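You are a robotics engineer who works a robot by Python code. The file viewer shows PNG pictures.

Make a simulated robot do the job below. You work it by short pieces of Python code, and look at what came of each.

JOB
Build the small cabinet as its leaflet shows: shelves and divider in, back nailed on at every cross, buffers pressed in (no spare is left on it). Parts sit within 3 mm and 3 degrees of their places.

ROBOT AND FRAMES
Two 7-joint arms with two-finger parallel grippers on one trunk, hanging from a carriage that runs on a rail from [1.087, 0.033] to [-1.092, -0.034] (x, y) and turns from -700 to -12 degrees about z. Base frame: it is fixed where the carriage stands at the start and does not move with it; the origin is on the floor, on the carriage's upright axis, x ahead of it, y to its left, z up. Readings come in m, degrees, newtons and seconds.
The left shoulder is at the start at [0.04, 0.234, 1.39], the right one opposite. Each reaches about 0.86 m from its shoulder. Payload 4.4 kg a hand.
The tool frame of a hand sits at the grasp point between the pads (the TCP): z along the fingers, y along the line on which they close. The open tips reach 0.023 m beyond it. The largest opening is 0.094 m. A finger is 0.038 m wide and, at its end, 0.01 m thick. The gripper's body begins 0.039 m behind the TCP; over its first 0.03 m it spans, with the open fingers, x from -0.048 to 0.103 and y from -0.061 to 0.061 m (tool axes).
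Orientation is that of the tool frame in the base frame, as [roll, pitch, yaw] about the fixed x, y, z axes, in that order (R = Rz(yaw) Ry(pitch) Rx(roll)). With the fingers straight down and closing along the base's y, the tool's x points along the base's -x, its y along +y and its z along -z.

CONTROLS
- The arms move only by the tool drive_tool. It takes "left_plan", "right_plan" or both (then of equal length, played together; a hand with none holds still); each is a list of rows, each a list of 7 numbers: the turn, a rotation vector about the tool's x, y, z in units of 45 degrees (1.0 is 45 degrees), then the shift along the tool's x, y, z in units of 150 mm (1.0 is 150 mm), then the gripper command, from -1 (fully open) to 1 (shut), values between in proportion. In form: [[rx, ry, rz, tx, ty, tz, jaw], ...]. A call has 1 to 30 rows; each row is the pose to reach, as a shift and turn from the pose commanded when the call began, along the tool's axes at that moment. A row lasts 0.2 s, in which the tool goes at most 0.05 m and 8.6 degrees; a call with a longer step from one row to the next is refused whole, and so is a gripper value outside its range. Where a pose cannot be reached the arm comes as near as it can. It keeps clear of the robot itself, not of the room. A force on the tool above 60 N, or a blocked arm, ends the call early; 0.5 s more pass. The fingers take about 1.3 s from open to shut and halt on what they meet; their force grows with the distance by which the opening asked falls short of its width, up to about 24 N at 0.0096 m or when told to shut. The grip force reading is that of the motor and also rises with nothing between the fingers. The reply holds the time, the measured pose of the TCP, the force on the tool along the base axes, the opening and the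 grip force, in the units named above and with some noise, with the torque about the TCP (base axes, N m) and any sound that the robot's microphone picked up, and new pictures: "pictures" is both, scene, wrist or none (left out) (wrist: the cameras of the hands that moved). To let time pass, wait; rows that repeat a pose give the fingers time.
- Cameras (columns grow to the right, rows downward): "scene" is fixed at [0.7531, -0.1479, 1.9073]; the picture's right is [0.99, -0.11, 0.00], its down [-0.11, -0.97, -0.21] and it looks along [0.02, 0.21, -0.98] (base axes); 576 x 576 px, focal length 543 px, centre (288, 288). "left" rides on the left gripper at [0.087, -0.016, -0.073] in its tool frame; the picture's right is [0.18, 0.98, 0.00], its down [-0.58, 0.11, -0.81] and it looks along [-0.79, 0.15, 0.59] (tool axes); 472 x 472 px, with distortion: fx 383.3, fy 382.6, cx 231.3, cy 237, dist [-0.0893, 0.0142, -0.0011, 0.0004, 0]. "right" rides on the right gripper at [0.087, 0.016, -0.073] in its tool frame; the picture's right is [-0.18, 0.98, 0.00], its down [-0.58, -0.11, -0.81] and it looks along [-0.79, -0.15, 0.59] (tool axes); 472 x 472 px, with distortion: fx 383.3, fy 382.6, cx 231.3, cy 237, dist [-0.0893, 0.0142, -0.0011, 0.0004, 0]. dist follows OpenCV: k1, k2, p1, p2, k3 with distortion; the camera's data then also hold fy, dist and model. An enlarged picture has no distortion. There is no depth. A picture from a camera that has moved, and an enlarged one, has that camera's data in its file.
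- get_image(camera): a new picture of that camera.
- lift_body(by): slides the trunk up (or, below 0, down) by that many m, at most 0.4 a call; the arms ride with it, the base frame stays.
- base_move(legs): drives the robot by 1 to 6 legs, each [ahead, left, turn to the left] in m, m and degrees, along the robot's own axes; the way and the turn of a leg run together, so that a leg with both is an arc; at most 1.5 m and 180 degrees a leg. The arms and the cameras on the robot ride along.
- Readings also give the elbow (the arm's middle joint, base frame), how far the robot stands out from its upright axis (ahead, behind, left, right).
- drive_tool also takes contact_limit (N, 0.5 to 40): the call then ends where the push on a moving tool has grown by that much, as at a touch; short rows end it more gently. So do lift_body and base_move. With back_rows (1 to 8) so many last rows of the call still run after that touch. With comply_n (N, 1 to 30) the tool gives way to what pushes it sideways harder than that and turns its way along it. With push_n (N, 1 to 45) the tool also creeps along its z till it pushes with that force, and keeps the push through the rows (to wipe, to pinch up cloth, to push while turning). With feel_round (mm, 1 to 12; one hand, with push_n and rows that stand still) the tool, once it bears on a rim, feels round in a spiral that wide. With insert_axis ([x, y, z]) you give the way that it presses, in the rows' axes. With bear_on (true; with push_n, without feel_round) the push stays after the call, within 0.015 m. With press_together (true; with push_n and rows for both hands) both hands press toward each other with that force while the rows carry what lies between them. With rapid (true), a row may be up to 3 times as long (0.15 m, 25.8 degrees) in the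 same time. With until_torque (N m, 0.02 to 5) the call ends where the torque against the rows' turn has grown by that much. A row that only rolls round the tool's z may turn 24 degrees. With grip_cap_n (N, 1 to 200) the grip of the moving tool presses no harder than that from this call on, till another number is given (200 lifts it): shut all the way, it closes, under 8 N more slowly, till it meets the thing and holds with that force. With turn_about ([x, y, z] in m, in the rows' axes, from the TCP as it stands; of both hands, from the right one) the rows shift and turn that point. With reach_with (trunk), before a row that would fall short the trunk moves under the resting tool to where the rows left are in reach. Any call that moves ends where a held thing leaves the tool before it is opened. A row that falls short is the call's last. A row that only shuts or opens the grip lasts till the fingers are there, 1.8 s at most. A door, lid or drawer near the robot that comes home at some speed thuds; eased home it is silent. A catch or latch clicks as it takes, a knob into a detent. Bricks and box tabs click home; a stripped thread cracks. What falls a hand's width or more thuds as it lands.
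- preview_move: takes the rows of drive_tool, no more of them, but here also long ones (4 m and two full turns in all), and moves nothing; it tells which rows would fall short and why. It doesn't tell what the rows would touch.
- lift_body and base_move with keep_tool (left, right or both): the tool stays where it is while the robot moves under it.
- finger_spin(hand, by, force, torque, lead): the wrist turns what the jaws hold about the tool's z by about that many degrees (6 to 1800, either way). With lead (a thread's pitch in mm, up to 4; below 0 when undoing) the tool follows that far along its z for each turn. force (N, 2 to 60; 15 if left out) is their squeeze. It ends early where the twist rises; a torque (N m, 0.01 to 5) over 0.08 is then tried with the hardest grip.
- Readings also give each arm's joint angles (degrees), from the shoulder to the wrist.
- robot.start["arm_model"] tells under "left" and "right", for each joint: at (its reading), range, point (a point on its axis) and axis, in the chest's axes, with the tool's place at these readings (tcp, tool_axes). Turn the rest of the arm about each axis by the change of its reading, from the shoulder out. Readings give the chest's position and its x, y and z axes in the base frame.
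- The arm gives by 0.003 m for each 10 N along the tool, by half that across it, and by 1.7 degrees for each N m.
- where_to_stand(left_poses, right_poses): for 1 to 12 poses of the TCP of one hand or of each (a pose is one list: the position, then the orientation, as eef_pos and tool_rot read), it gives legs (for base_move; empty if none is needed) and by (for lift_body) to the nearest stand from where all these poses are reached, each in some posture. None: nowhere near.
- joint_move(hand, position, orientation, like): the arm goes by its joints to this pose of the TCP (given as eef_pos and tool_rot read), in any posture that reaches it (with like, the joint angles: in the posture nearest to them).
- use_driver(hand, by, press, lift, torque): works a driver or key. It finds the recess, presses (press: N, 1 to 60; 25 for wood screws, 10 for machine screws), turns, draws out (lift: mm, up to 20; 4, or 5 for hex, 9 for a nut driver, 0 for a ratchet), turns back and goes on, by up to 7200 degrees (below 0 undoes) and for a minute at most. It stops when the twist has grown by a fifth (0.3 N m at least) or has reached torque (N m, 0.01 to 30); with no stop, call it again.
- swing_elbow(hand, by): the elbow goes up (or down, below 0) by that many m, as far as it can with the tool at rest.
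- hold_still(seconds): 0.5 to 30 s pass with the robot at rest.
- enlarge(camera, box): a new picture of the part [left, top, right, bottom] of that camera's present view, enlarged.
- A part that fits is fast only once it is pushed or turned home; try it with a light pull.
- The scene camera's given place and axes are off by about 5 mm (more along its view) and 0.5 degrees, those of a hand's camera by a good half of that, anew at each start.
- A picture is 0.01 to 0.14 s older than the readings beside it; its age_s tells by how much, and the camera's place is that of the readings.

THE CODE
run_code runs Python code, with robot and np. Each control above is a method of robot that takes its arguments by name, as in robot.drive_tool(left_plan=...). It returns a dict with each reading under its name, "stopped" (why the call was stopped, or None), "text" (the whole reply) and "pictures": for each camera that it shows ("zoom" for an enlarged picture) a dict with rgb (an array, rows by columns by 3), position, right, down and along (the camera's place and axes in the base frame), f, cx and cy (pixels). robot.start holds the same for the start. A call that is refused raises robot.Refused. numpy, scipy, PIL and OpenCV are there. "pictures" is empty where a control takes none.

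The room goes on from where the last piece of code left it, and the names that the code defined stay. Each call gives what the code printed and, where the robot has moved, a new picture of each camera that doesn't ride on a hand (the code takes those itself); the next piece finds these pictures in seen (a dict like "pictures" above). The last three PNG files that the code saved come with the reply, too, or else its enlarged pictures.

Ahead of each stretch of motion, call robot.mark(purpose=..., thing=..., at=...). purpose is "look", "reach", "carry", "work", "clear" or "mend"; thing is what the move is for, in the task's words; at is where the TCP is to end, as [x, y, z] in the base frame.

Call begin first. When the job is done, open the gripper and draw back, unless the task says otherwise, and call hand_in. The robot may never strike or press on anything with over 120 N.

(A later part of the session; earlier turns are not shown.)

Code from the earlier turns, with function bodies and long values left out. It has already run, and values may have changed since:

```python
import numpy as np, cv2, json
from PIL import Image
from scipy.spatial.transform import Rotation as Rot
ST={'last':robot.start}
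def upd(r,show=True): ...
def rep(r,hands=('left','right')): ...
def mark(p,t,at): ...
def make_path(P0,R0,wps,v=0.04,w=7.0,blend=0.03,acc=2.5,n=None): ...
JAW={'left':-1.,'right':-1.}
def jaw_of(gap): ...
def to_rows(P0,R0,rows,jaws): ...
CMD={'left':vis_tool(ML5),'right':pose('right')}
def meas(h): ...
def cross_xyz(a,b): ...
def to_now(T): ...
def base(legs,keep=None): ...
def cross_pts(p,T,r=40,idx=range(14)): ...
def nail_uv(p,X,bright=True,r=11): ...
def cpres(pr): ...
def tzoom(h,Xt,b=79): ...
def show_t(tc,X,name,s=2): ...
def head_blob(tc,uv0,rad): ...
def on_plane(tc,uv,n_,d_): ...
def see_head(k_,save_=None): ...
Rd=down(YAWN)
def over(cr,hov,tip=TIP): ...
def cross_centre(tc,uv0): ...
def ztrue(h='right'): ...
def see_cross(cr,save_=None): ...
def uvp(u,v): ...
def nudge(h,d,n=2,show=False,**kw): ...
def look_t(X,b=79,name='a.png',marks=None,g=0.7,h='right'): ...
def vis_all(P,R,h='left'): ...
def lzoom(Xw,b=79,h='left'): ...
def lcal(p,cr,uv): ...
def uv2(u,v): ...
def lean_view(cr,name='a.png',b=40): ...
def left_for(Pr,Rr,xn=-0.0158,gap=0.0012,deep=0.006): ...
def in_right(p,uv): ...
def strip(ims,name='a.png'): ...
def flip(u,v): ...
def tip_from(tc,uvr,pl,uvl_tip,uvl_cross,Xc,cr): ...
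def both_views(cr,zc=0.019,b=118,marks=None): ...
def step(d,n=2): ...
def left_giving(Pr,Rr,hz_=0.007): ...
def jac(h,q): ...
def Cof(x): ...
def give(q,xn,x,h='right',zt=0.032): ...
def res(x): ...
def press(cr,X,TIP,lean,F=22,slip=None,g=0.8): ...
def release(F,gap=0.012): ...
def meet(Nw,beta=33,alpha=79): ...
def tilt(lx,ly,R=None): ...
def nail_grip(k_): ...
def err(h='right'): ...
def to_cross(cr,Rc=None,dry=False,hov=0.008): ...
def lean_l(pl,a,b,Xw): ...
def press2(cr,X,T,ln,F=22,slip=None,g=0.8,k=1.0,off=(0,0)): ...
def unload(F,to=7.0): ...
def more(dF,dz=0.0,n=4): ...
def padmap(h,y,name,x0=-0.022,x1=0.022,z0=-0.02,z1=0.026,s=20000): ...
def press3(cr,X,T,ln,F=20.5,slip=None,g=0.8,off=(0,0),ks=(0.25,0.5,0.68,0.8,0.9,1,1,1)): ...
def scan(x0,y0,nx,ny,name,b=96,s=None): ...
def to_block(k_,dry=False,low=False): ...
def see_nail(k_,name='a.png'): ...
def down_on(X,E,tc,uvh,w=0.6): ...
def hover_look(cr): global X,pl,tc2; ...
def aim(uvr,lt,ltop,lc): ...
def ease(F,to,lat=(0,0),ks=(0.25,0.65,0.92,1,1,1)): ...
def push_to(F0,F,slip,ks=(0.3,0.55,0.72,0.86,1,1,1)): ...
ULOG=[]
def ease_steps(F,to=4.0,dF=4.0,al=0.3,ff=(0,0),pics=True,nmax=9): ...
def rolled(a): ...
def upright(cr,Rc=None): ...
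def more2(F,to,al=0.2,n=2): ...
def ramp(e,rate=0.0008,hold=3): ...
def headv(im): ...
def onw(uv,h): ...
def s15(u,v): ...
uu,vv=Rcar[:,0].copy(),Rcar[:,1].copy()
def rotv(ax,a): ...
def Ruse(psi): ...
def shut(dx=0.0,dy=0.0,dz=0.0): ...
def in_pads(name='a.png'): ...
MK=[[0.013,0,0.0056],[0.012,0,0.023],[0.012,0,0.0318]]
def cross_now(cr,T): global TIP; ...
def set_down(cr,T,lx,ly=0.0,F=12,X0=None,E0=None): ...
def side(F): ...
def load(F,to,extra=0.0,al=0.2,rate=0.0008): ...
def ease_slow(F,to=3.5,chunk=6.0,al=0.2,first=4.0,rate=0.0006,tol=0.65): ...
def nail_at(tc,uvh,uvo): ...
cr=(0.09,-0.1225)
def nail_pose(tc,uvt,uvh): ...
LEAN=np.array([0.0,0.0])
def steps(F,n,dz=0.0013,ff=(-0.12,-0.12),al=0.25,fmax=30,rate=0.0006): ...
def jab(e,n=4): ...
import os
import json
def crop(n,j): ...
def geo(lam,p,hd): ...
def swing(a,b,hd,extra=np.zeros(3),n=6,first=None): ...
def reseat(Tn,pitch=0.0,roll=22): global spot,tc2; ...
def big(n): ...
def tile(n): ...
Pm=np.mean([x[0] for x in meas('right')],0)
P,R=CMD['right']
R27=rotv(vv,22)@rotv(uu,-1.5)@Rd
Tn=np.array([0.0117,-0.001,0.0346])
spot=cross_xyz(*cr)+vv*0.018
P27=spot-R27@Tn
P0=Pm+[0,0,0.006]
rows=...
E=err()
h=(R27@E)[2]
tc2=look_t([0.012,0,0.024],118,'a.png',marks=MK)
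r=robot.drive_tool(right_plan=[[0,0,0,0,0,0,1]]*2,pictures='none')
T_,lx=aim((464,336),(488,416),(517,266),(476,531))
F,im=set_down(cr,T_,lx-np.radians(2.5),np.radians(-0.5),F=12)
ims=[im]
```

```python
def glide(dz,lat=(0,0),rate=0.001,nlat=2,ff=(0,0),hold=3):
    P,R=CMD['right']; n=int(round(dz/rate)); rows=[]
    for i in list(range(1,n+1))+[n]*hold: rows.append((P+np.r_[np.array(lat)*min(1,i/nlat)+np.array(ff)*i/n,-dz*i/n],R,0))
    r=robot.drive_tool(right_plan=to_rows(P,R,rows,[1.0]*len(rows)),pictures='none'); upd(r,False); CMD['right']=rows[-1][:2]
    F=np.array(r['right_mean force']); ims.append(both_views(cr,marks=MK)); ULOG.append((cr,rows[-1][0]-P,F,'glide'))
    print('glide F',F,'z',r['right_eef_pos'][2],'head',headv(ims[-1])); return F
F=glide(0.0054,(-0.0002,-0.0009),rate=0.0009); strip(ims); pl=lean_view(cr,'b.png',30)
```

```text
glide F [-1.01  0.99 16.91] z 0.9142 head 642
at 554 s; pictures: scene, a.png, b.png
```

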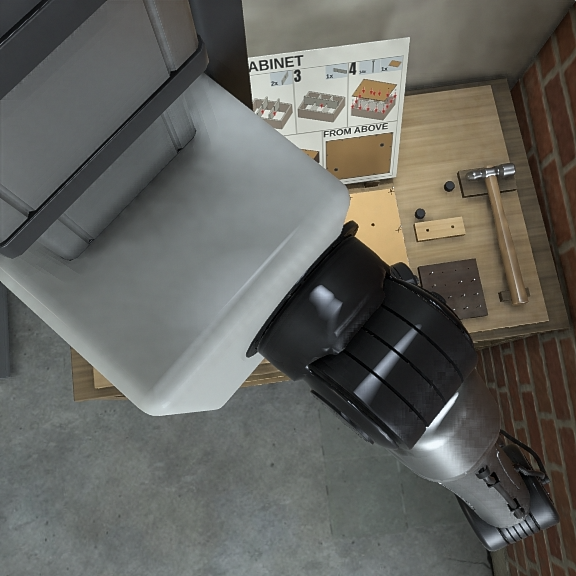

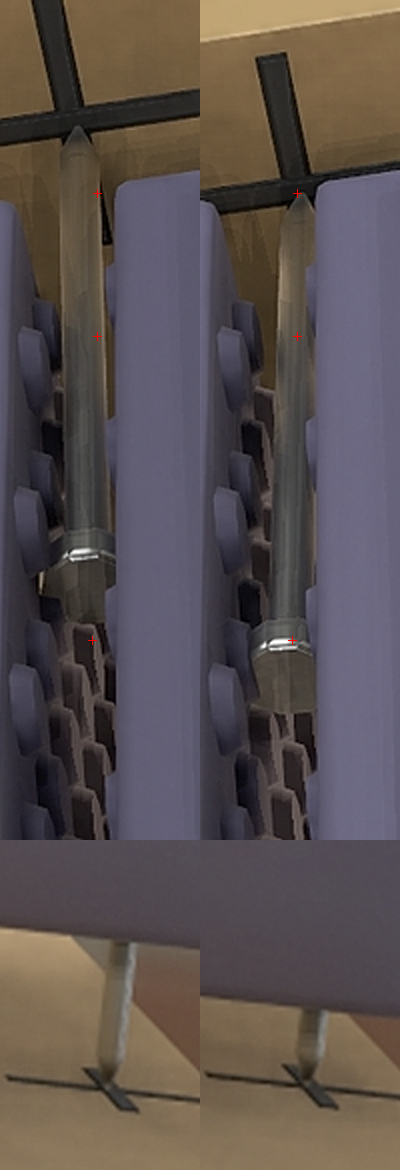

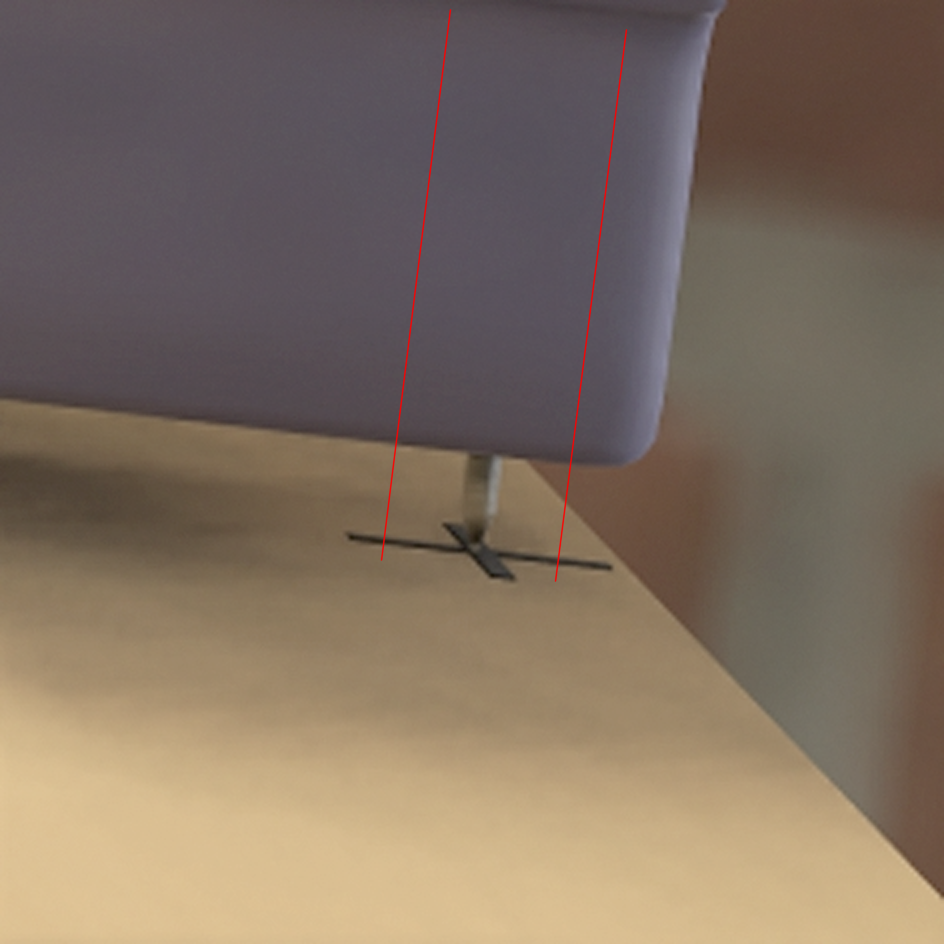

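```python
F=ramp(np.array([0.0003,0.0002,-0.0012]),rate=0.0006); strip(ims[-2:]); pl=lean_view(cr,'b.png',30)
```

```text
[ 0.3  0.2 -1.2] F [ 0.25  0.46 15.26] T [-0.21, -0.03, 0.04] z 0.9139 head 647
at 555 s; pictures: scene, a.png, b.png
```

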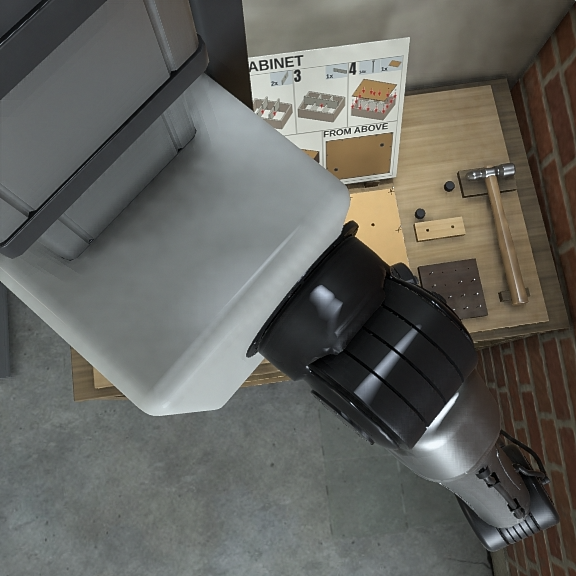

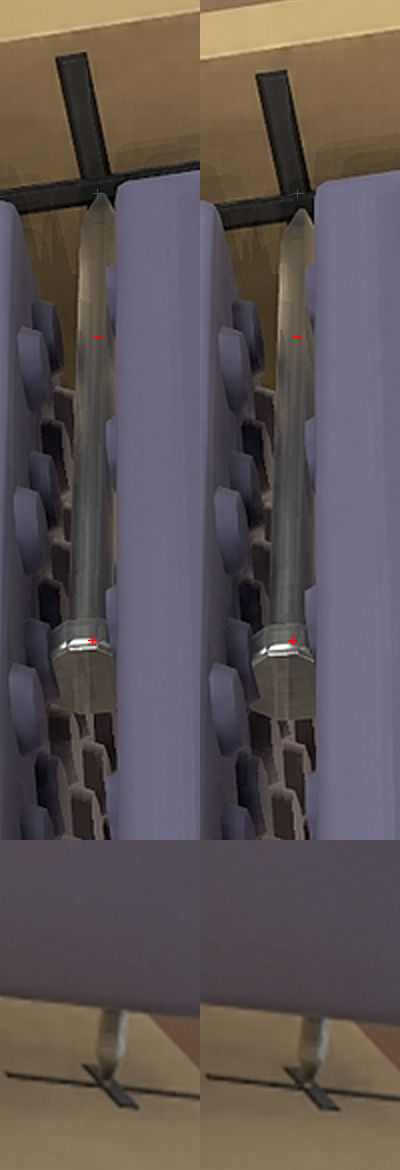

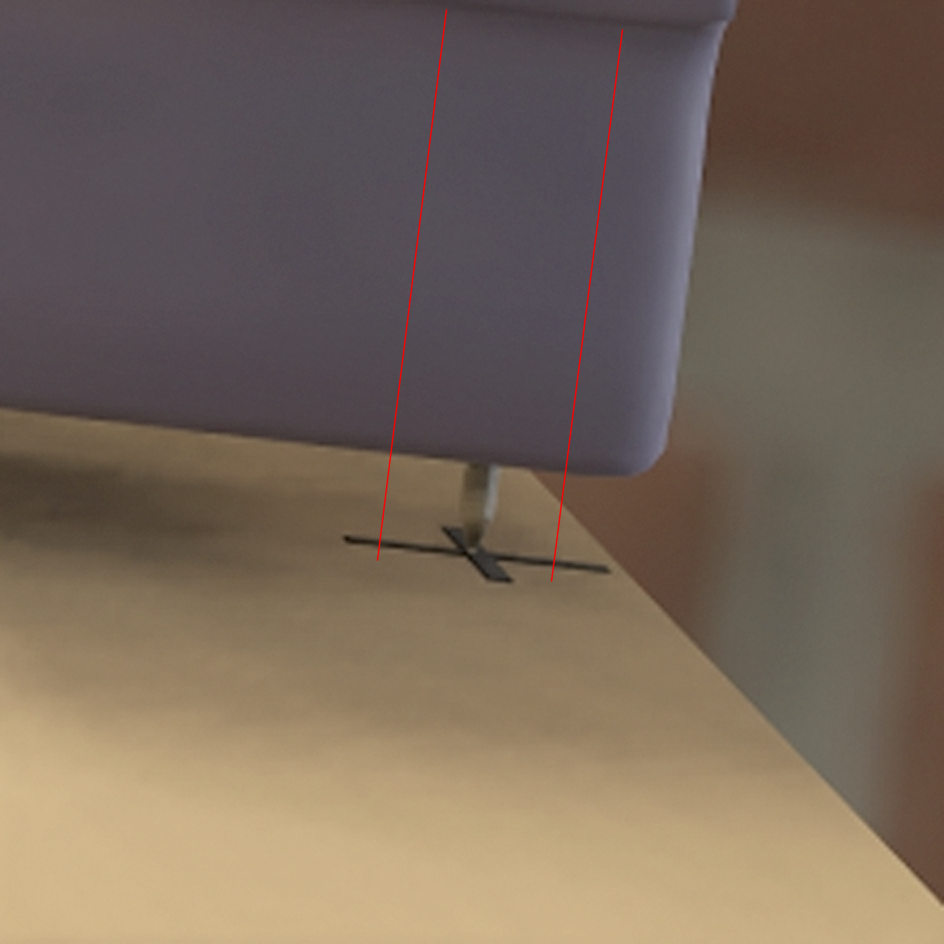

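```python
rs=[robot.get_image(camera='right') for i in range(12)]
print(rs[0]['text'][:400]); print([k_ for k_ in rs[0].keys()])
try:
    A=np.array([x['right_contact_force'] for x in rs]); print(A.mean(0),A.std(0))
except Exception as e: print(e)
```

```text
taken
['stopped', 'text', 'taken', 'pictures']
'right_contact_force'
at 555 s; pictures: none, as the robot has not moved
```

```python
ps=sorted(os.listdir('pics')); zs=sorted([p for p in ps if p.endswith('zoom.json')],key=lambda s:int(s.split('_')[0]))
ZJ=[(int(p.split('_')[0]),json.load(open('pics/'+p))) for p in zs]
BV=[(n,j) for n,j in ZJ if (round(j['f']),round(j['cx']),round(j['cy']))==(1501,233,605)]
def raw(n): return np.array(Image.open(f'pics/{n:03d}_zoom.png').convert('RGB')).astype(np.float32)
def edge(prof):
    g=np.abs(np.diff(prof)); i=g.argmax(); s=slice(max(i-2,0),i+3); w=g[s]; return float((np.arange(len(g))[s]*w).sum()/w.sum())
out=[]
for n,j in BV:
    a=raw(n); c=a[...,2]-a[...,0]
    # outer edges of both fingers against the wood
    L=np.mean([edge(c[v,20:90])+20 for v in range(230,300)]); Rr=np.mean([edge(c[v,380:450])+380 for v in range(200,270)])
    out.append((n,round(L,2),round(Rr,2),round(Rr-L,2),round((Rr+L)/2,2)))
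for i in range(0,len(out),3): print(*out[i:i+3])
```

```text
np.float64(360.12), np.float64(232.17)) (1253, np.float64(52.11), np.float64(412.23), np.float64(360.12), np.float64(232.17))
(1257, np.float64(52.12), np.float64(412.26), np.float64(360.14), np.float64(232.19)) (1261, np.float64(52.14), np.float64(412.2), np.float64(360.06), np.float64(232.17)) (1265, np.float64(52.12), np.float64(412.17), np.float64(360.06), np.float64(232.15))
(1269, np.float64(52.12), np.float64(412.2), np.float64(360.08), np.float64(232.16)) (1298, np.float64(52.08), np.float64(412.16), np.float64(360.08), np.float64(232.12)) (1307, np.float64(52.09), np.float64(412.24), np.float64(360.15), np.float64(232.16))
(1335, np.float64(52.12), np.float64(412.14), np.float64(360.02), np.float64(232.13)) (1340, np.float64(52.13), np.float64(412.17), np.float64(360.03), np.float64(232.15)) (1345, np.float64(51.11), np.float64(413.22), np.float64(362.11), np.float64(232.17))
(1350, np.float64(52.0), np.float64(412.31), np.float64(360.31), np.float64(232.15)) (1355, np.float64(52.13), np.float64(412.2), np.float64(360.06), np.float64(232.17)) (1360, np.float64(52.09), np.float64(412.28), np.float64(360.18), np.float64(232.18))
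(1451, np.float64(52.14), np.float64(412.11), np.float64(359.97), np.float64(232.12)) (1456, np.float64(51.99), np.float64(412.24), np.float64(360.25), np.float64(232.11)) (1461, np.float64(52.05), np.float64(412.19), np.float64(360.15), np.float64(232.12))
(1466, np.float64(52.11), np.float64(412.14), np.float64(360.03), np.float64(232.12)) (1471, np.float64(52.07), np.float64(412.2), np.float64(360.13), np.float64(232.13)) (1476, np.float64(52.06), np.float64(412.17), np.float64(360.1), np.float64(232.12))
(1480, np.float64(52.08), np.float64(412.2), np.float64(360.12), np.float64(232.14)) (1484, np.float64(52.07), np.float64(412.2), np.float64(360.13), np.float64(232.14)) (1488, np.float64(52.08), np.float64(412.17), np.float64(360.09), np.float64(232.12))
(1492, np.float64(52.06), np.float64(412.2), np.float64(360.14), np.float64(232.13)) (1496, np.float64(52.07), np.float64(412.19), np.float64(360.12), np.float64(232.13)) (1500, np.float64(52.08), np.float64(412.18), np.float64(360.1), np.float64(232.13))
(1505, np.float64(48.13), np.float64(416.37), np.float64(368.24), np.float64(232.25)) (1510, np.float64(53.26), np.float64(395.87), np.float64(342.6), np.float64(224.56)) (1544, np.float64(52.03), np.float64(412.13), np.float64(360.1), np.float64(232.08))
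(1549, np.float64(52.01), np.float64(412.18), np.float64(360.17), np.float64(232.09)) (1554, np.float64(52.05), np.float64(412.15), np.float64(360.11), np.float64(232.1)) (1559, np.float64(52.06), np.float64(412.2), np.float64(360.14), np.float64(232.13))
(1564, np.float64(52.02), np.float64(412.19), np.float64(360.17), np.float64(232.11)) (1568, np.float64(52.03), np.float64(412.21), np.float64(360.18), np.float64(232.12)) (1572, np.float64(52.02), np.float64(412.21), np.float64(360.19), np.float64(232.11))
(1576, np.float64(52.06), np.float64(412.24), np.float64(360.19), np.float64(232.15)) (1581, np.float64(52.08), np.float64(412.25), np.float64(360.17), np.float64(232.17)) (1585, np.float64(52.08), np.float64(412.26), np.float64(360.19), np.float64(232.17))
(1589, np.float64(52.09), np.float64(412.23), np.float64(360.13), np.float64(232.16)) (1593, np.float64(52.13), np.float64(412.19), np.float64(360.07), np.float64(232.16)) (1598, np.float64(54.64), np.float64(395.66), np.float64(341.02), np.float64(225.15))
(1628, np.float64(51.85), np.float64(412.21), np.float64(360.36), np.float64(232.03)) (1633, np.float64(51.84), np.float64(412.23), np.float64(360.38), np.float64(232.04)) (1638, np.float64(51.78), np.float64(412.31), np.float64(360.53), np.float64(232.05))
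(1677, np.float64(51.88), np.float64(412.15), np.float64(360.28), np.float64(232.02)) (1684, np.float64(51.89), np.float64(412.17), np.float64(360.29), np.float64(232.03)) (1691, np.float64(51.86), np.float64(412.2), np.float64(360.34), np.float64(232.03))
(1698, np.float64(51.66), np.float64(412.42), np.float64(360.75), np.float64(232.04)) (1703, np.float64(51.73), np.float64(412.35), np.float64(360.62), np.float64(232.04)) (1708, np.float64(51.84), np.float64(412.24), np.float64(360.4), np.float64(232.04))
(1783, np.float64(51.87), np.float64(412.19), np.float64(360.32), np.float64(232.03)) (1790, np.float64(51.91), np.float64(412.11), np.float64(360.19), np.float64(232.01)) (1797, np.float64(51.9), np.float64(412.2), np.float64(360.3), np.float64(232.05))
(1802, np.float64(51.89), np.float64(412.18), np.float64(360.29), np.float64(232.03)) (1808, np.float64(51.85), np.float64(412.25), np.float64(360.39), np.float64(232.05)) (1839, np.float64(51.9), np.float64(412.14), np.float64(360.24), np.float64(232.02))
(1846, np.float64(51.9), np.float64(412.17), np.float64(360.27), np.float64(232.04)) (1853, np.float64(51.87), np.float64(412.2), np.float64(360.33), np.float64(232.03)) (1884, np.float64(51.84), np.float64(412.24), np.float64(360.41), np.float64(232.04))
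(1888, np.float64(51.89), np.float64(412.17), np.float64(360.29), np.float64(232.03)) (1895, np.float64(51.95), np.float64(412.15), np.float64(360.2), np.float64(232.05)) (1902, np.float64(51.89), np.float64(412.14), np.float64(360.25), np.float64(232.01))
(1934, np.float64(51.91), np.float64(412.13), np.float64(360.23), np.float64(232.02)) (1941, np.float64(51.92), np.float64(412.12), np.float64(360.21), np.float64(232.02)) (1948, np.float64(51.91), np.float64(412.14), np.float64(360.24), np.float64(232.02))
(1952, np.float64(51.91), np.float64(412.15), np.float64(360.24), np.float64(232.03)) (1956, np.float64(51.86), np.float64(412.2), np.float64(360.34), np.float64(232.03)) (1960, np.float64(51.86), np.float64(412.21), np.float64(360.34), np.float64(232.04))
(1964, np.float64(51.88), np.float64(412.19), np.float64(360.31), np.float64(232.04)) (1968, np.float64(51.84), np.float64(412.22), np.float64(360.38), np.float64(232.03)) (1972, np.float64(51.9), np.float64(412.17), np.float64(360.27), np.float64(232.04))
(1976, np.float64(51.88), np.float64(412.19), np.float64(360.31), np.float64(232.04)) (2012, np.float64(51.91), np.float64(412.15), np.float64(360.24), np.float64(232.03)) (2016, np.float64(51.93), np.float64(412.15), np.float64(360.23), np.float64(232.04))
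(2023, np.float64(51.85), np.float64(412.2), np.float64(360.36), np.float64(232.02)) (2030, np.float64(51.91), np.float64(412.15), np.float64(360.24), np.float64(232.03)) (2037, np.float64(51.23), np.float64(412.97), np.float64(361.74), np.float64(232.1))
(2054, np.float64(52.09), np.float64(400.08), np.float64(348.0), np.float64(226.09)) (2059, np.float64(52.07), np.float64(402.21), np.float64(350.14), np.float64(227.14)) (2063, np.float64(52.06), np.float64(401.13), np.float64(349.06), np.float64(226.6))
(2067, np.float64(52.02), np.float64(399.9), np.float64(347.87), np.float64(225.96)) (2071, np.float64(52.0), np.float64(399.29), np.float64(347.3), np.float64(225.64)) (2075, np.float64(52.0), np.float64(400.97), np.float64(348.96), np.float64(226.49))
(2079, np.float64(51.8), np.float64(399.78), np.float64(347.97), np.float64(225.79)) (2083, np.float64(51.67), np.float64(400.31), np.float64(348.64), np.float64(225.99)) (2088, np.float64(51.98), np.float64(400.16), np.float64(348.18), np.float64(226.07))
(2092, np.float64(51.97), np.float64(399.36), np.float64(347.39), np.float64(225.67)) (2096, np.float64(52.08), np.float64(399.98), np.float64(347.89), np.float64(226.03)) (2100, np.float64(52.1), np.float64(400.59), np.float64(348.49), np.float64(226.34))
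(2104, np.float64(52.04), np.float64(398.96), np.float64(346.92), np.float64(225.5)) (2108, np.float64(52.0), np.float64(399.46), np.float64(347.46), np.float64(225.73)) (2135, np.float64(51.82), np.float64(412.24), np.float64(360.41), np.float64(232.03))
(2142, np.float64(51.58), np.float64(412.5), np.float64(360.92), np.float64(232.04)) (2149, np.float64(51.91), np.float64(412.16), np.float64(360.25), np.float64(232.03))
at 555 s; pictures: none, as the robot has not moved
```

```python
p=robot.get_image(camera='scene')['pictures']['scene']; Image.fromarray(p['rgb']).resize((1152,1152),Image.BICUBIC).save('s.png')
im=both_views(cr,marks=MK); Image.fromarray(im).save('a.png'); print(headv(im))
pl=robot.get_image(camera='left')['pictures']['left']['rgb']; pr=robot.get_image(camera='right')['pictures']['right']['rgb']
Image.fromarray(np.hstack([pl,pr])).resize((1888,944),Image.BICUBIC).save('b.png')
rep(ST['last'])
print(ST['last']['text'])
```

```text
647
t=555.0 stopped=None base=[0.6417, 0.0219, 42.7] chest_z=1.4918
 left: p=[0.5285, 0.0889, 0.9597] rot=[-179.9, 32.2, 177.6] F=[-0.4, -0.6, -0.7] T=[0.0, 0.0, -0.03] gap=0.0939 grip=0.1 q=[-50.0, 37.9, -50.0, 117.2, -44.6, -33.7, 38.9] elb=[0.2011, 0.2228, 1.2762]
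 right: p=[0.9296, 0.0038, 0.9139] rot=[-179.8, 0.0, -88.0] F=[0.0, -0.3, 16.4] T=[-0.21, -0.03, 0.04] gap=0.0022 grip=24.5 q=[0.0, 43.6, -62.1, 111.6, 19.6, -72.7, 13.8] elb=[0.999, -0.2918, 1.2017]
 extra: {'left_mean force': [0.28, 0.12, 0.18], 'right_mean force': [0.25, 0.46, 15.26], "right joints allow a turn about the tool's z of": [210.0, -240.0]}
time_s: 555.0
left_eef_pos: [0.5285, 0.0889, 0.9597]
left_tool_rot: [-179.9, 32.2, 177.6]
left_contact_force: [-0.4, -0.6, -0.7]
left_mean force: [0.28, 0.12, 0.18]
left_wrist_torque: [0.0, 0.0, -0.03]
left_finger_gap: 0.0939
left_grasp_force: 0.1
left_joint angles: [-50.0, 37.9, -50.0, 117.2, -44.6, -33.7, 38.9]
left_elbow: [0.2011, 0.2228, 1.2762]
right_eef_pos: [0.9296, 0.0038, 0.9139]
right_tool_rot: [-179.8, 0.0, -88.0]
right_contact_force: [0.0, -0.3, 16.4]
right_mean force: [0.25, 0.46, 15.26]
right_wrist_torque: [-0.21, -0.03, 0.04]
right_finger_gap: 0.0022
right_grasp_force: 24.5
right_joint angles: [0.0, 43.6, -62.1, 111.6, 19.6, -72.7, 13.8]
right_elbow: [0.999, -0.2918, 1.2017]
right joints allow a turn about the tool's z of: [210.0, -240.0]
trunk travel left (down, up): [-0.629, 0.141]
robot x, y, heading: [0.6417, 0.0219, 42.7]
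stands out: [0.276, 0.263, 0.526, 0.552]
chest position: [0.6388, 0.0192, 1.4918]
chest axes: [[0.7335, 0.6797, 0.0004], [-0.6797, 0.7335, -0.0003], [-0.0005, 0.0, 1.0]]
at 555 s; pictures: s.png, a.png, b.png
```

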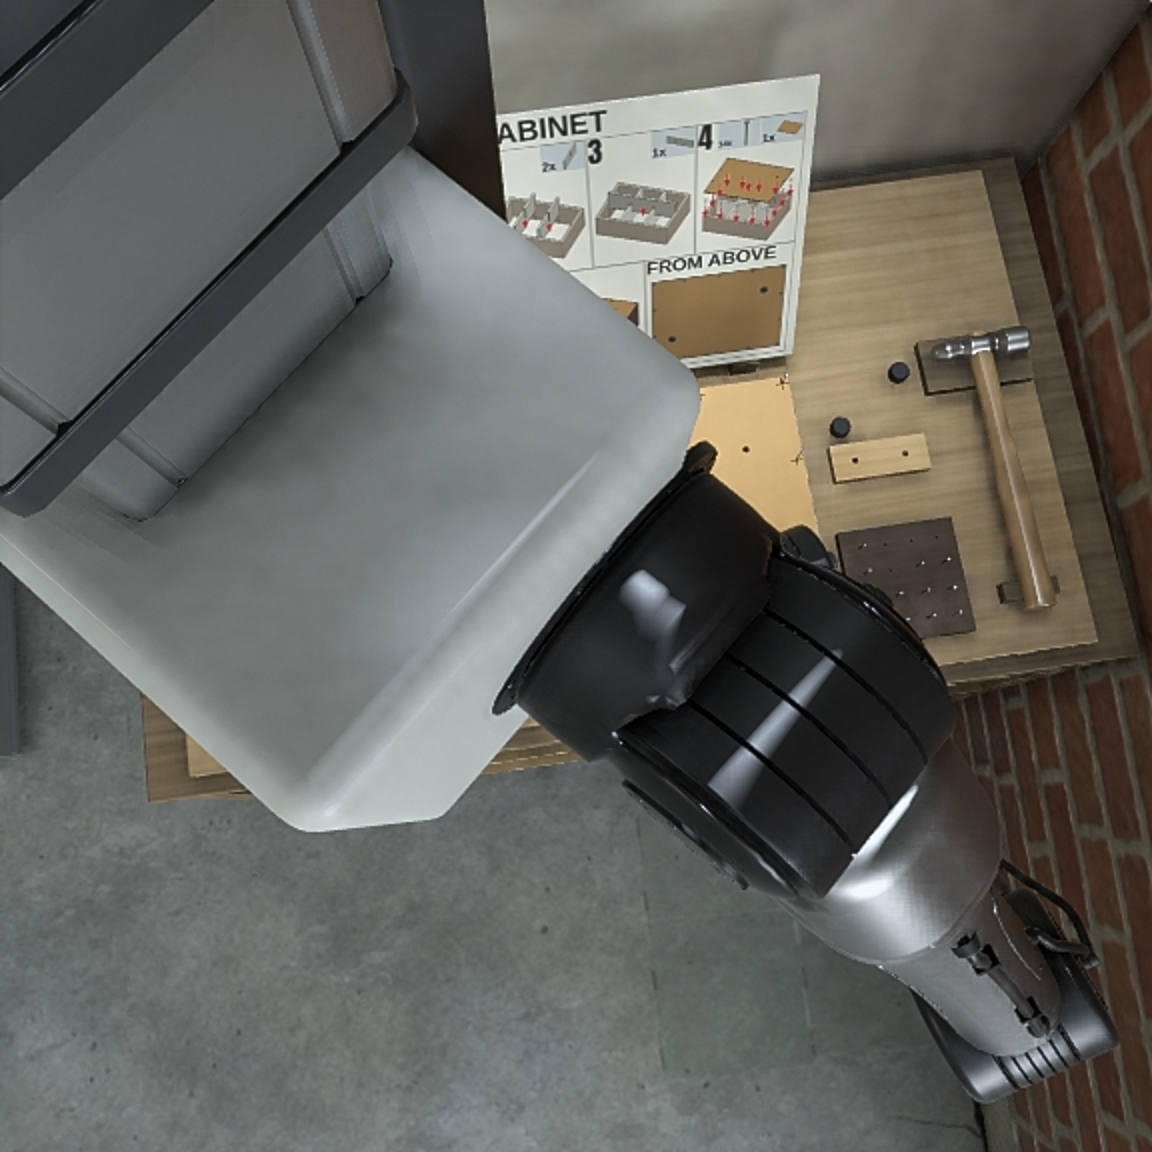

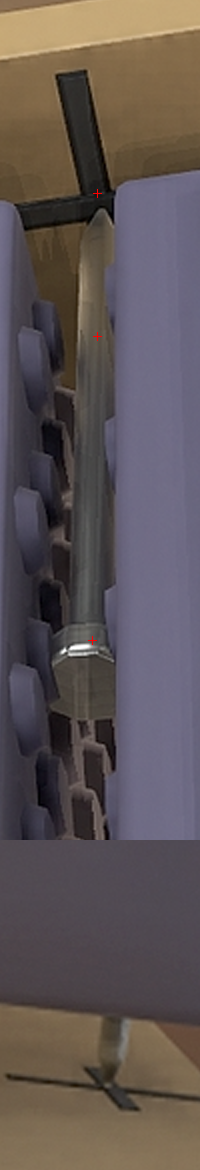

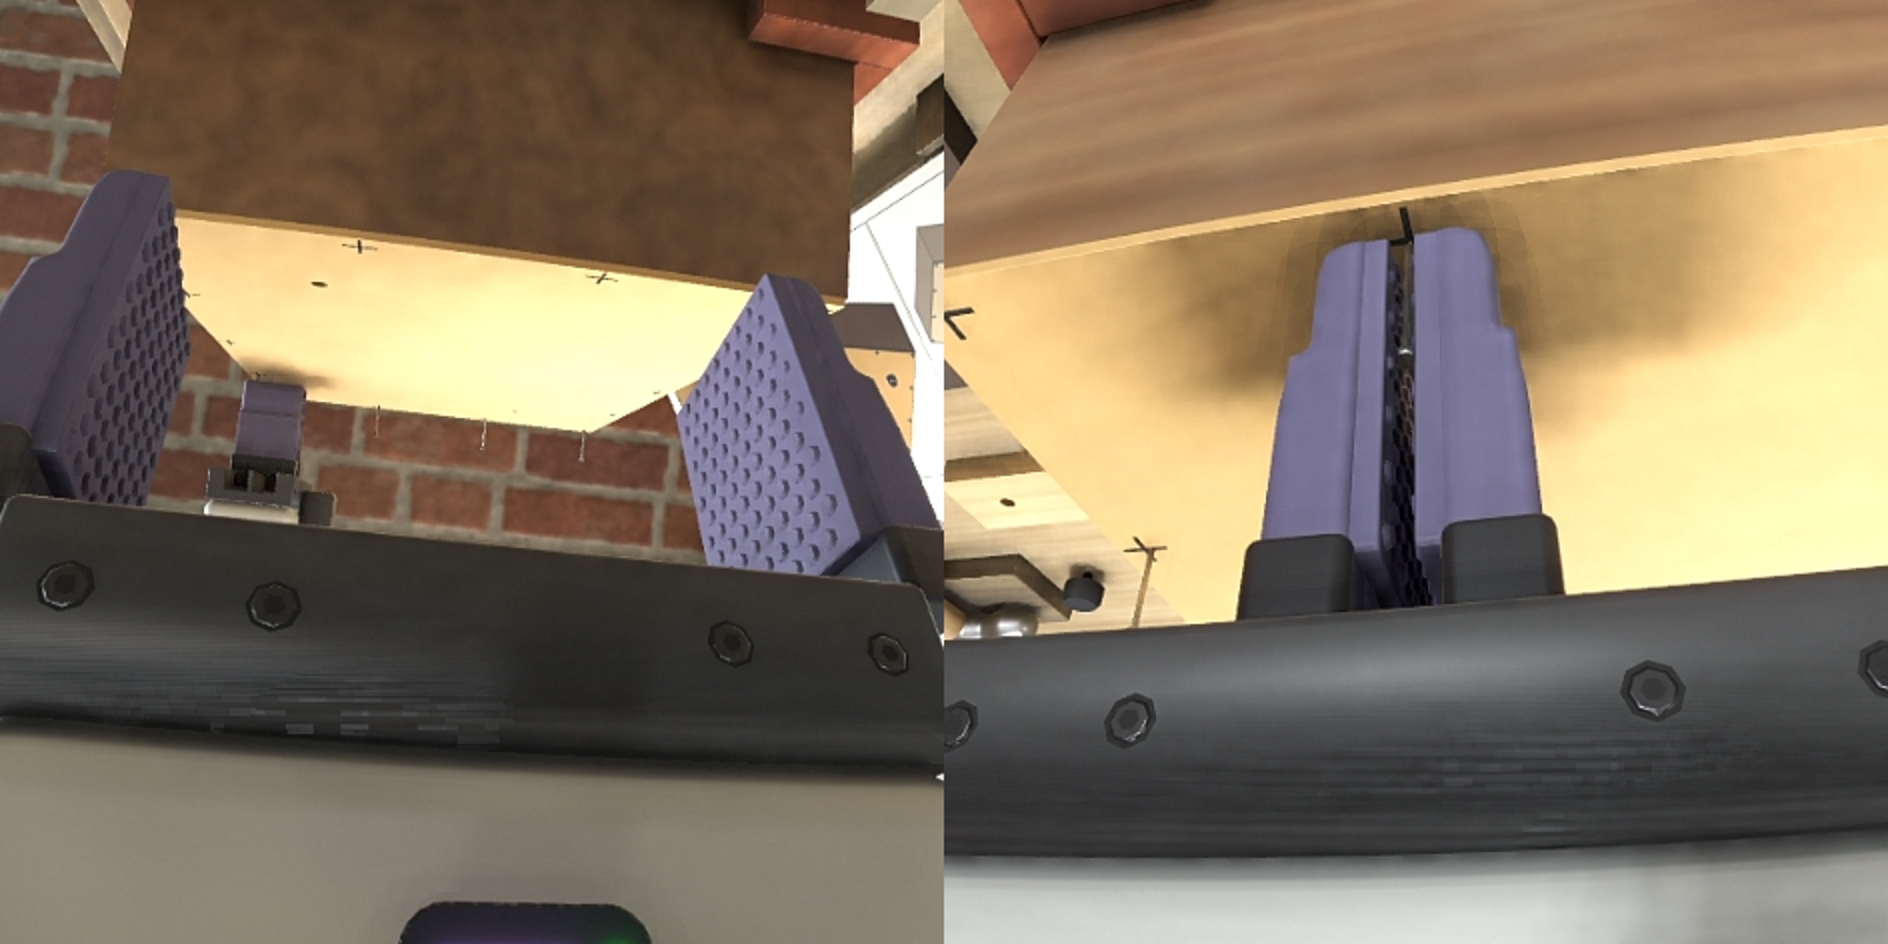

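```python
def twist(e,rot,T,n=5,hold=3):
    """world shift e and world rotation vector rot (deg) about the tool point T"""
    P,R=CMD['right']; C=P+R@T; rows=[]
    for k_ in list(np.arange(1,n+1)/n)+[1]*hold:
        Q=Rot.from_rotvec(np.radians(rot)*k_).as_matrix(); rows.append((C+e*k_+Q@(P-C),Q@R,0))
    r=robot.drive_tool(right_plan=to_rows(P,R,rows,[1.0]*len(rows)),pictures='none'); upd(r,False); CMD['right']=rows[-1][:2]
    F=np.array(r['right_mean force']); im=both_views(cr,marks=MK); ims.append(im); ULOG.append((cr,e,F,'twist'))
    print((e*1000).round(2),'F',F,'T',r['right_wrist_torque'],'z',r['right_eef_pos'][2],r['right_tool_rot'],'head',headv(im),r['right_finger_gap'],r['stopped'] or ''); return F
ims=[both_views(cr,marks=MK)]
mark('work','nail',CMD['right'][0]+[0,0,-0.002])
print(uu,vv)
F=twist(uu*0.0013,-2.3*vv,np.array([0.013,0.0007,0.0289]))
strip(ims)
```

```text
[0.9995 0.0318 0.    ] [-0.0318  0.9995  0.    ]
[1.3  0.04 0.  ] F [-1.27  0.32 14.21] T [-0.19, 0.03, -0.02] z 0.913 [-177.6, -0.3, -88.0] head 656 0.0022
at 557 s; pictures: scene, a.png
```

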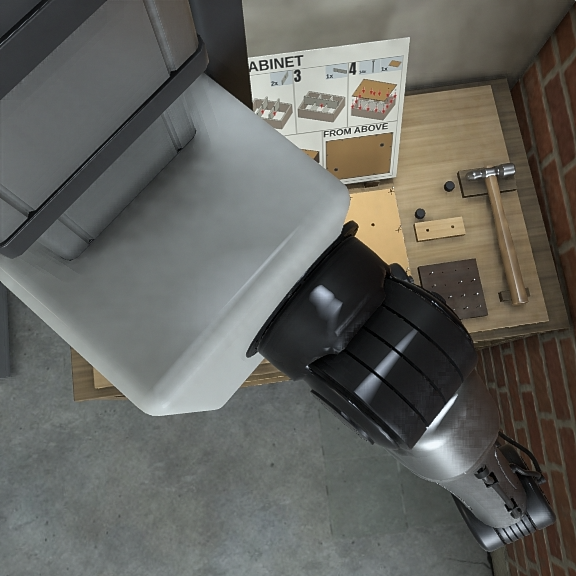

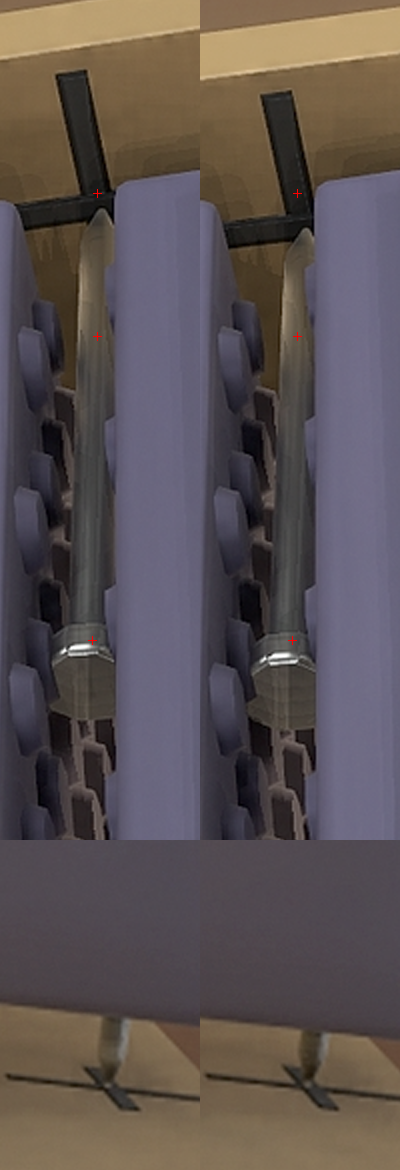

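```python
F=ramp(uu*0.0016,rate=0.0008)
F=ramp(np.array([0,0,-0.0012])+uu*0.0002,rate=0.0006)
strip(ims)
```

```text
[1.6  0.05 0.  ] F [-2.01  0.55 14.36] T [-0.15, 0.03, -0.03] z 0.9129 head 657 
[ 0.2   0.01 -1.2 ] F [-3.73 -0.69 15.67] T [-0.19, 0.08, -0.07] z 0.9115 head 663
at 559 s; pictures: scene, a.png
```

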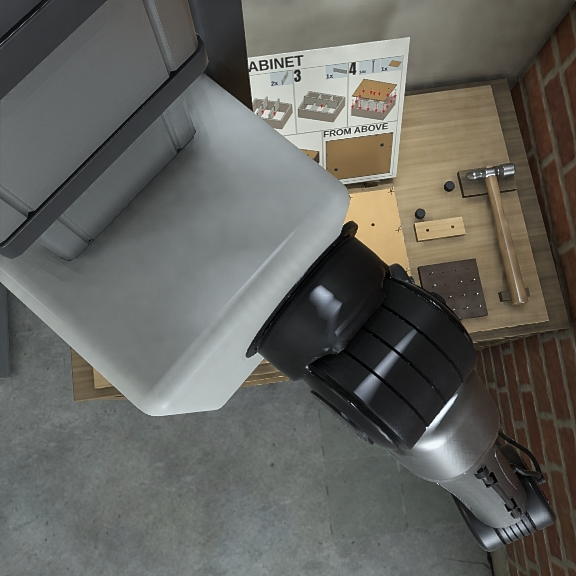

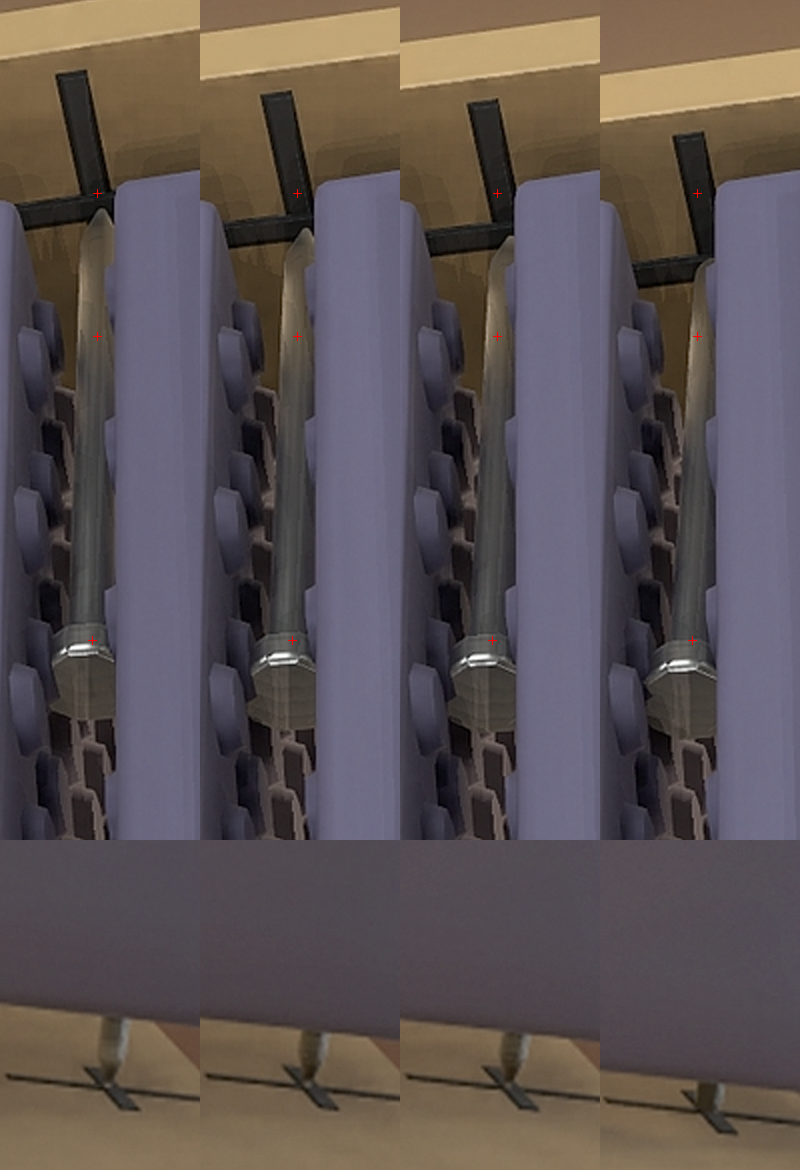

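```python
F=ramp(np.array([0,0,-0.0013])-uu*0.0012,rate=0.0007)
strip(ims[-3:])
```

```text
[-1.2  -0.04 -1.3 ] F [-2.34 -1.01 15.61] T [-0.19, 0.05, 0.0] z 0.9089 head 694
at 560 s; pictures: scene, a.png
```

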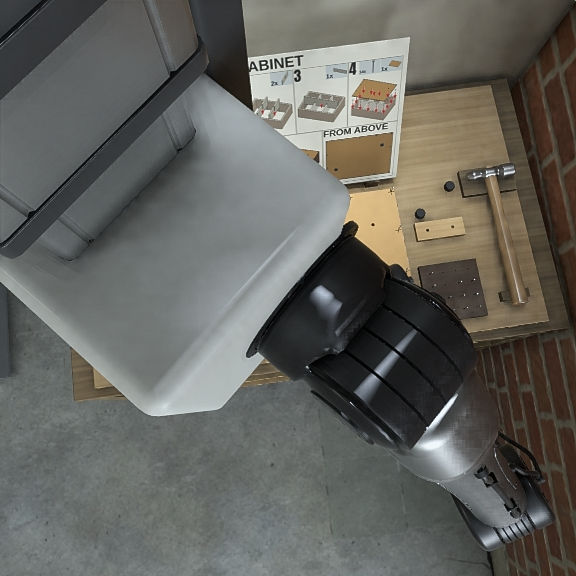

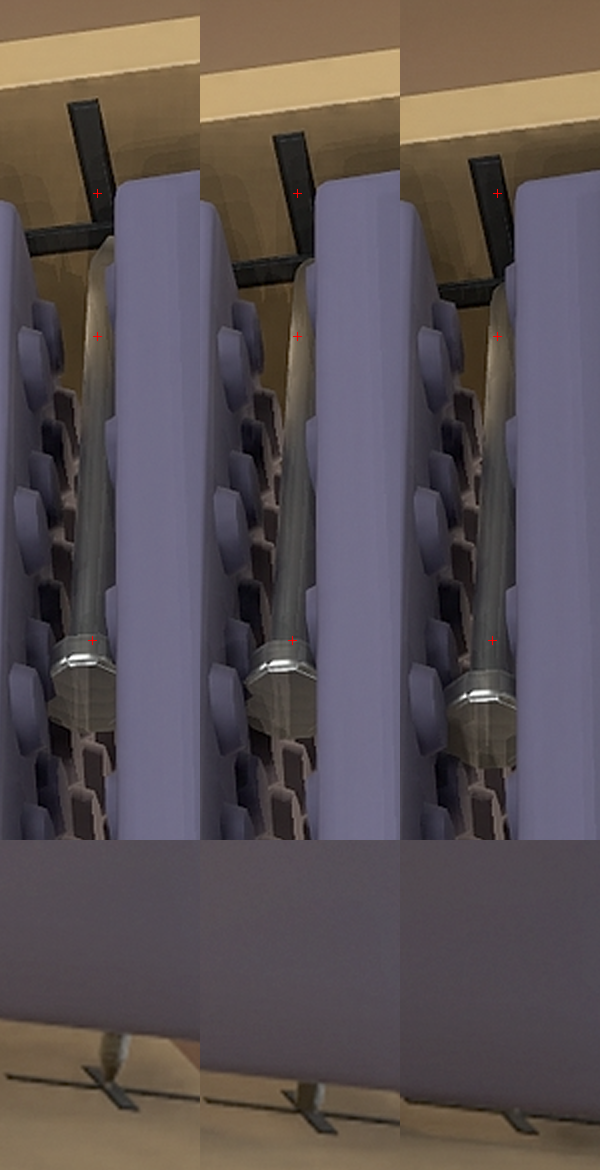

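```python
print(LEAN,ST['gv'])
mark('clear','nail',CMD['right'][0]+[0,0,0.04])
ims=ims[-1:]
F=ramp(ST['gv']*4+np.r_[0.4*side(F)*0.001,0],rate=0.0006)
strip(ims)
```

```text
[0. 0.] [0.0001 0.0001 0.0003]
[-0.73 -0.14  1.38] F [-0.52 -0.85 10.06] T [-0.11, -0.03, -0.01] z 0.91 head 750
at 562 s; pictures: scene, a.png
```

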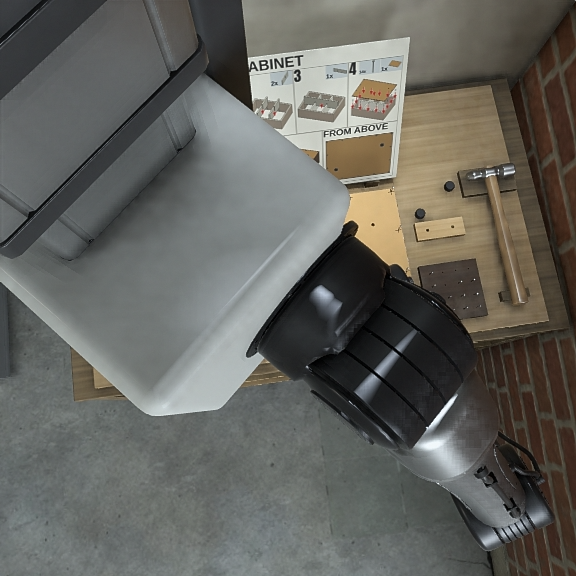

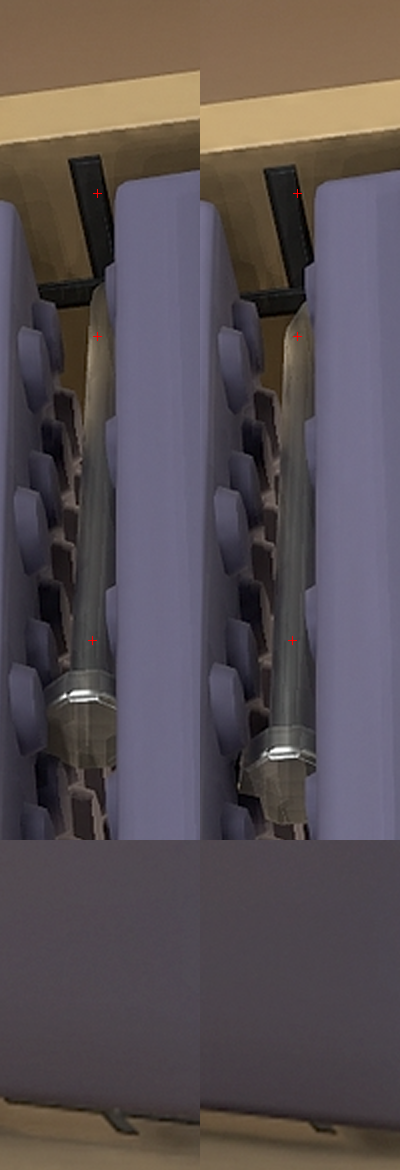

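```python
import linecache
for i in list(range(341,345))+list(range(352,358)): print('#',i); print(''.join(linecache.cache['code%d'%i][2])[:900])
tc2=look_t([0.012,0,0.014],118,'a.png',marks=MK); pl=lean_view(cr,'b.png'); print(MK,CMD['right'][0],err()*1000)
```

```text
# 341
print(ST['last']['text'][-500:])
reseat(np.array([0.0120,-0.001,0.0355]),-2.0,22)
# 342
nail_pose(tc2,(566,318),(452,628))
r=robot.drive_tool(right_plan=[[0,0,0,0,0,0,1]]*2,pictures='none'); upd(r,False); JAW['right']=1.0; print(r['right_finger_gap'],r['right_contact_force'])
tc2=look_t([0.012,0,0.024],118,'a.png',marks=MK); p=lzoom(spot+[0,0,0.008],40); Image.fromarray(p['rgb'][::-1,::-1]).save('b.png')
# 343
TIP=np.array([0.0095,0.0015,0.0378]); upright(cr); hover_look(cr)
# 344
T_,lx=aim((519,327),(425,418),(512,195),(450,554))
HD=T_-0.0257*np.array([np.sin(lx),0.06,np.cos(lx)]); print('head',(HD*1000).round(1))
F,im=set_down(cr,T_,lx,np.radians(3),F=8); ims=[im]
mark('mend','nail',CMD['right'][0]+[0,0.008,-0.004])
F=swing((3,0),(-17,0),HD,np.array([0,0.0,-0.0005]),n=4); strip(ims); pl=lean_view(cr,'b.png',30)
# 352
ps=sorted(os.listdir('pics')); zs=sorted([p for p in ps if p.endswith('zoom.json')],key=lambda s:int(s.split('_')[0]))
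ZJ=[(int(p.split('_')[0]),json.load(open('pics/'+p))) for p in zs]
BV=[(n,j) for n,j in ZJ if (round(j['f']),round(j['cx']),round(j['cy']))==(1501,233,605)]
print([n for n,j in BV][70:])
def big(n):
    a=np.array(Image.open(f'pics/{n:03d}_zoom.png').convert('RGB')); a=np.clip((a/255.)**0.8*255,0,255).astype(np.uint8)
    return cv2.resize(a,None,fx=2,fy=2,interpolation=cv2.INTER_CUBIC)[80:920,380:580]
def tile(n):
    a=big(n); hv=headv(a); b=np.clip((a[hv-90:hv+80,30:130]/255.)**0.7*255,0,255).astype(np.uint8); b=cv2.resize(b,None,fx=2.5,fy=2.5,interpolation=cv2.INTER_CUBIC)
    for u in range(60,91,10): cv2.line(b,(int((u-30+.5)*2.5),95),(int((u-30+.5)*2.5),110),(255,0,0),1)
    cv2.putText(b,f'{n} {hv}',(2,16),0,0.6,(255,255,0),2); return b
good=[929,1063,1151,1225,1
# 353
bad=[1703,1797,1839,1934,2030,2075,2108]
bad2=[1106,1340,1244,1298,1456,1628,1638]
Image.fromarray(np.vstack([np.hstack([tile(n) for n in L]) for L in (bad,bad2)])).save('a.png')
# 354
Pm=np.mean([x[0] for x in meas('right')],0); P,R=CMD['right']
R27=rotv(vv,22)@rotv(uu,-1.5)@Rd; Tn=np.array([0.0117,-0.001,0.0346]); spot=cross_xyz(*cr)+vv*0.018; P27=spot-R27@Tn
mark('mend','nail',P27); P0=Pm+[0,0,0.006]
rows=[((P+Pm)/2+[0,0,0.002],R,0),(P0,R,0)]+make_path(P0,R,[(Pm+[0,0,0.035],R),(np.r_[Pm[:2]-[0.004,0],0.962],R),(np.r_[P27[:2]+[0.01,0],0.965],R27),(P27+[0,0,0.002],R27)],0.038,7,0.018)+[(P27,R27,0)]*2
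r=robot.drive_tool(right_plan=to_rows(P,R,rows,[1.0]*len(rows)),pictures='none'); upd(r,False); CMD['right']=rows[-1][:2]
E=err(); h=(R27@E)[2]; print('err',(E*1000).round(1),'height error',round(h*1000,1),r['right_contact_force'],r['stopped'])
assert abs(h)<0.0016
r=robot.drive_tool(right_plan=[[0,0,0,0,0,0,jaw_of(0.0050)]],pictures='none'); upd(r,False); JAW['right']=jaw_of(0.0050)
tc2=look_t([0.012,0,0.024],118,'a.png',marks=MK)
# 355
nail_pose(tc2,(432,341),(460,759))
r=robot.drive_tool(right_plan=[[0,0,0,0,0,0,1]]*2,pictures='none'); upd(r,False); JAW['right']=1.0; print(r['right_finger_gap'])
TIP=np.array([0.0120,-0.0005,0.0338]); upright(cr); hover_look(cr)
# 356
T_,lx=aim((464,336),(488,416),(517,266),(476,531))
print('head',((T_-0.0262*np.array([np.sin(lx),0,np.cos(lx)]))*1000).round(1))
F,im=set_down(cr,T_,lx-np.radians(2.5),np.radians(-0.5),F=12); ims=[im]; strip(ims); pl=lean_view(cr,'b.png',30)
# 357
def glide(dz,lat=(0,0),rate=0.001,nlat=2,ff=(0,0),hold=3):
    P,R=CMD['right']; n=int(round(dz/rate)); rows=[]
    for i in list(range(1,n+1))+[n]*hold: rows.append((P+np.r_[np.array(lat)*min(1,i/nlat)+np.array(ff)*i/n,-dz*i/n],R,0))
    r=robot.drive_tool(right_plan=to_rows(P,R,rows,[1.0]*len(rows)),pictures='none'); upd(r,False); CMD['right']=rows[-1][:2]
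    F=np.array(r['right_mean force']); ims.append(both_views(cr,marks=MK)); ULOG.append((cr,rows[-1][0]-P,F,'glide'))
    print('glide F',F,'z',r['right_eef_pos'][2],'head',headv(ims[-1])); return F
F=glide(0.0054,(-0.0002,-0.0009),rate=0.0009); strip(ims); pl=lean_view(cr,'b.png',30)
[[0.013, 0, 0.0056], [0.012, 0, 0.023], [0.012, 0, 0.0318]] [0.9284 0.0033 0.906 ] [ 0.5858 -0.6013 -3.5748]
at 562 s; pictures: a.png, b.png
```

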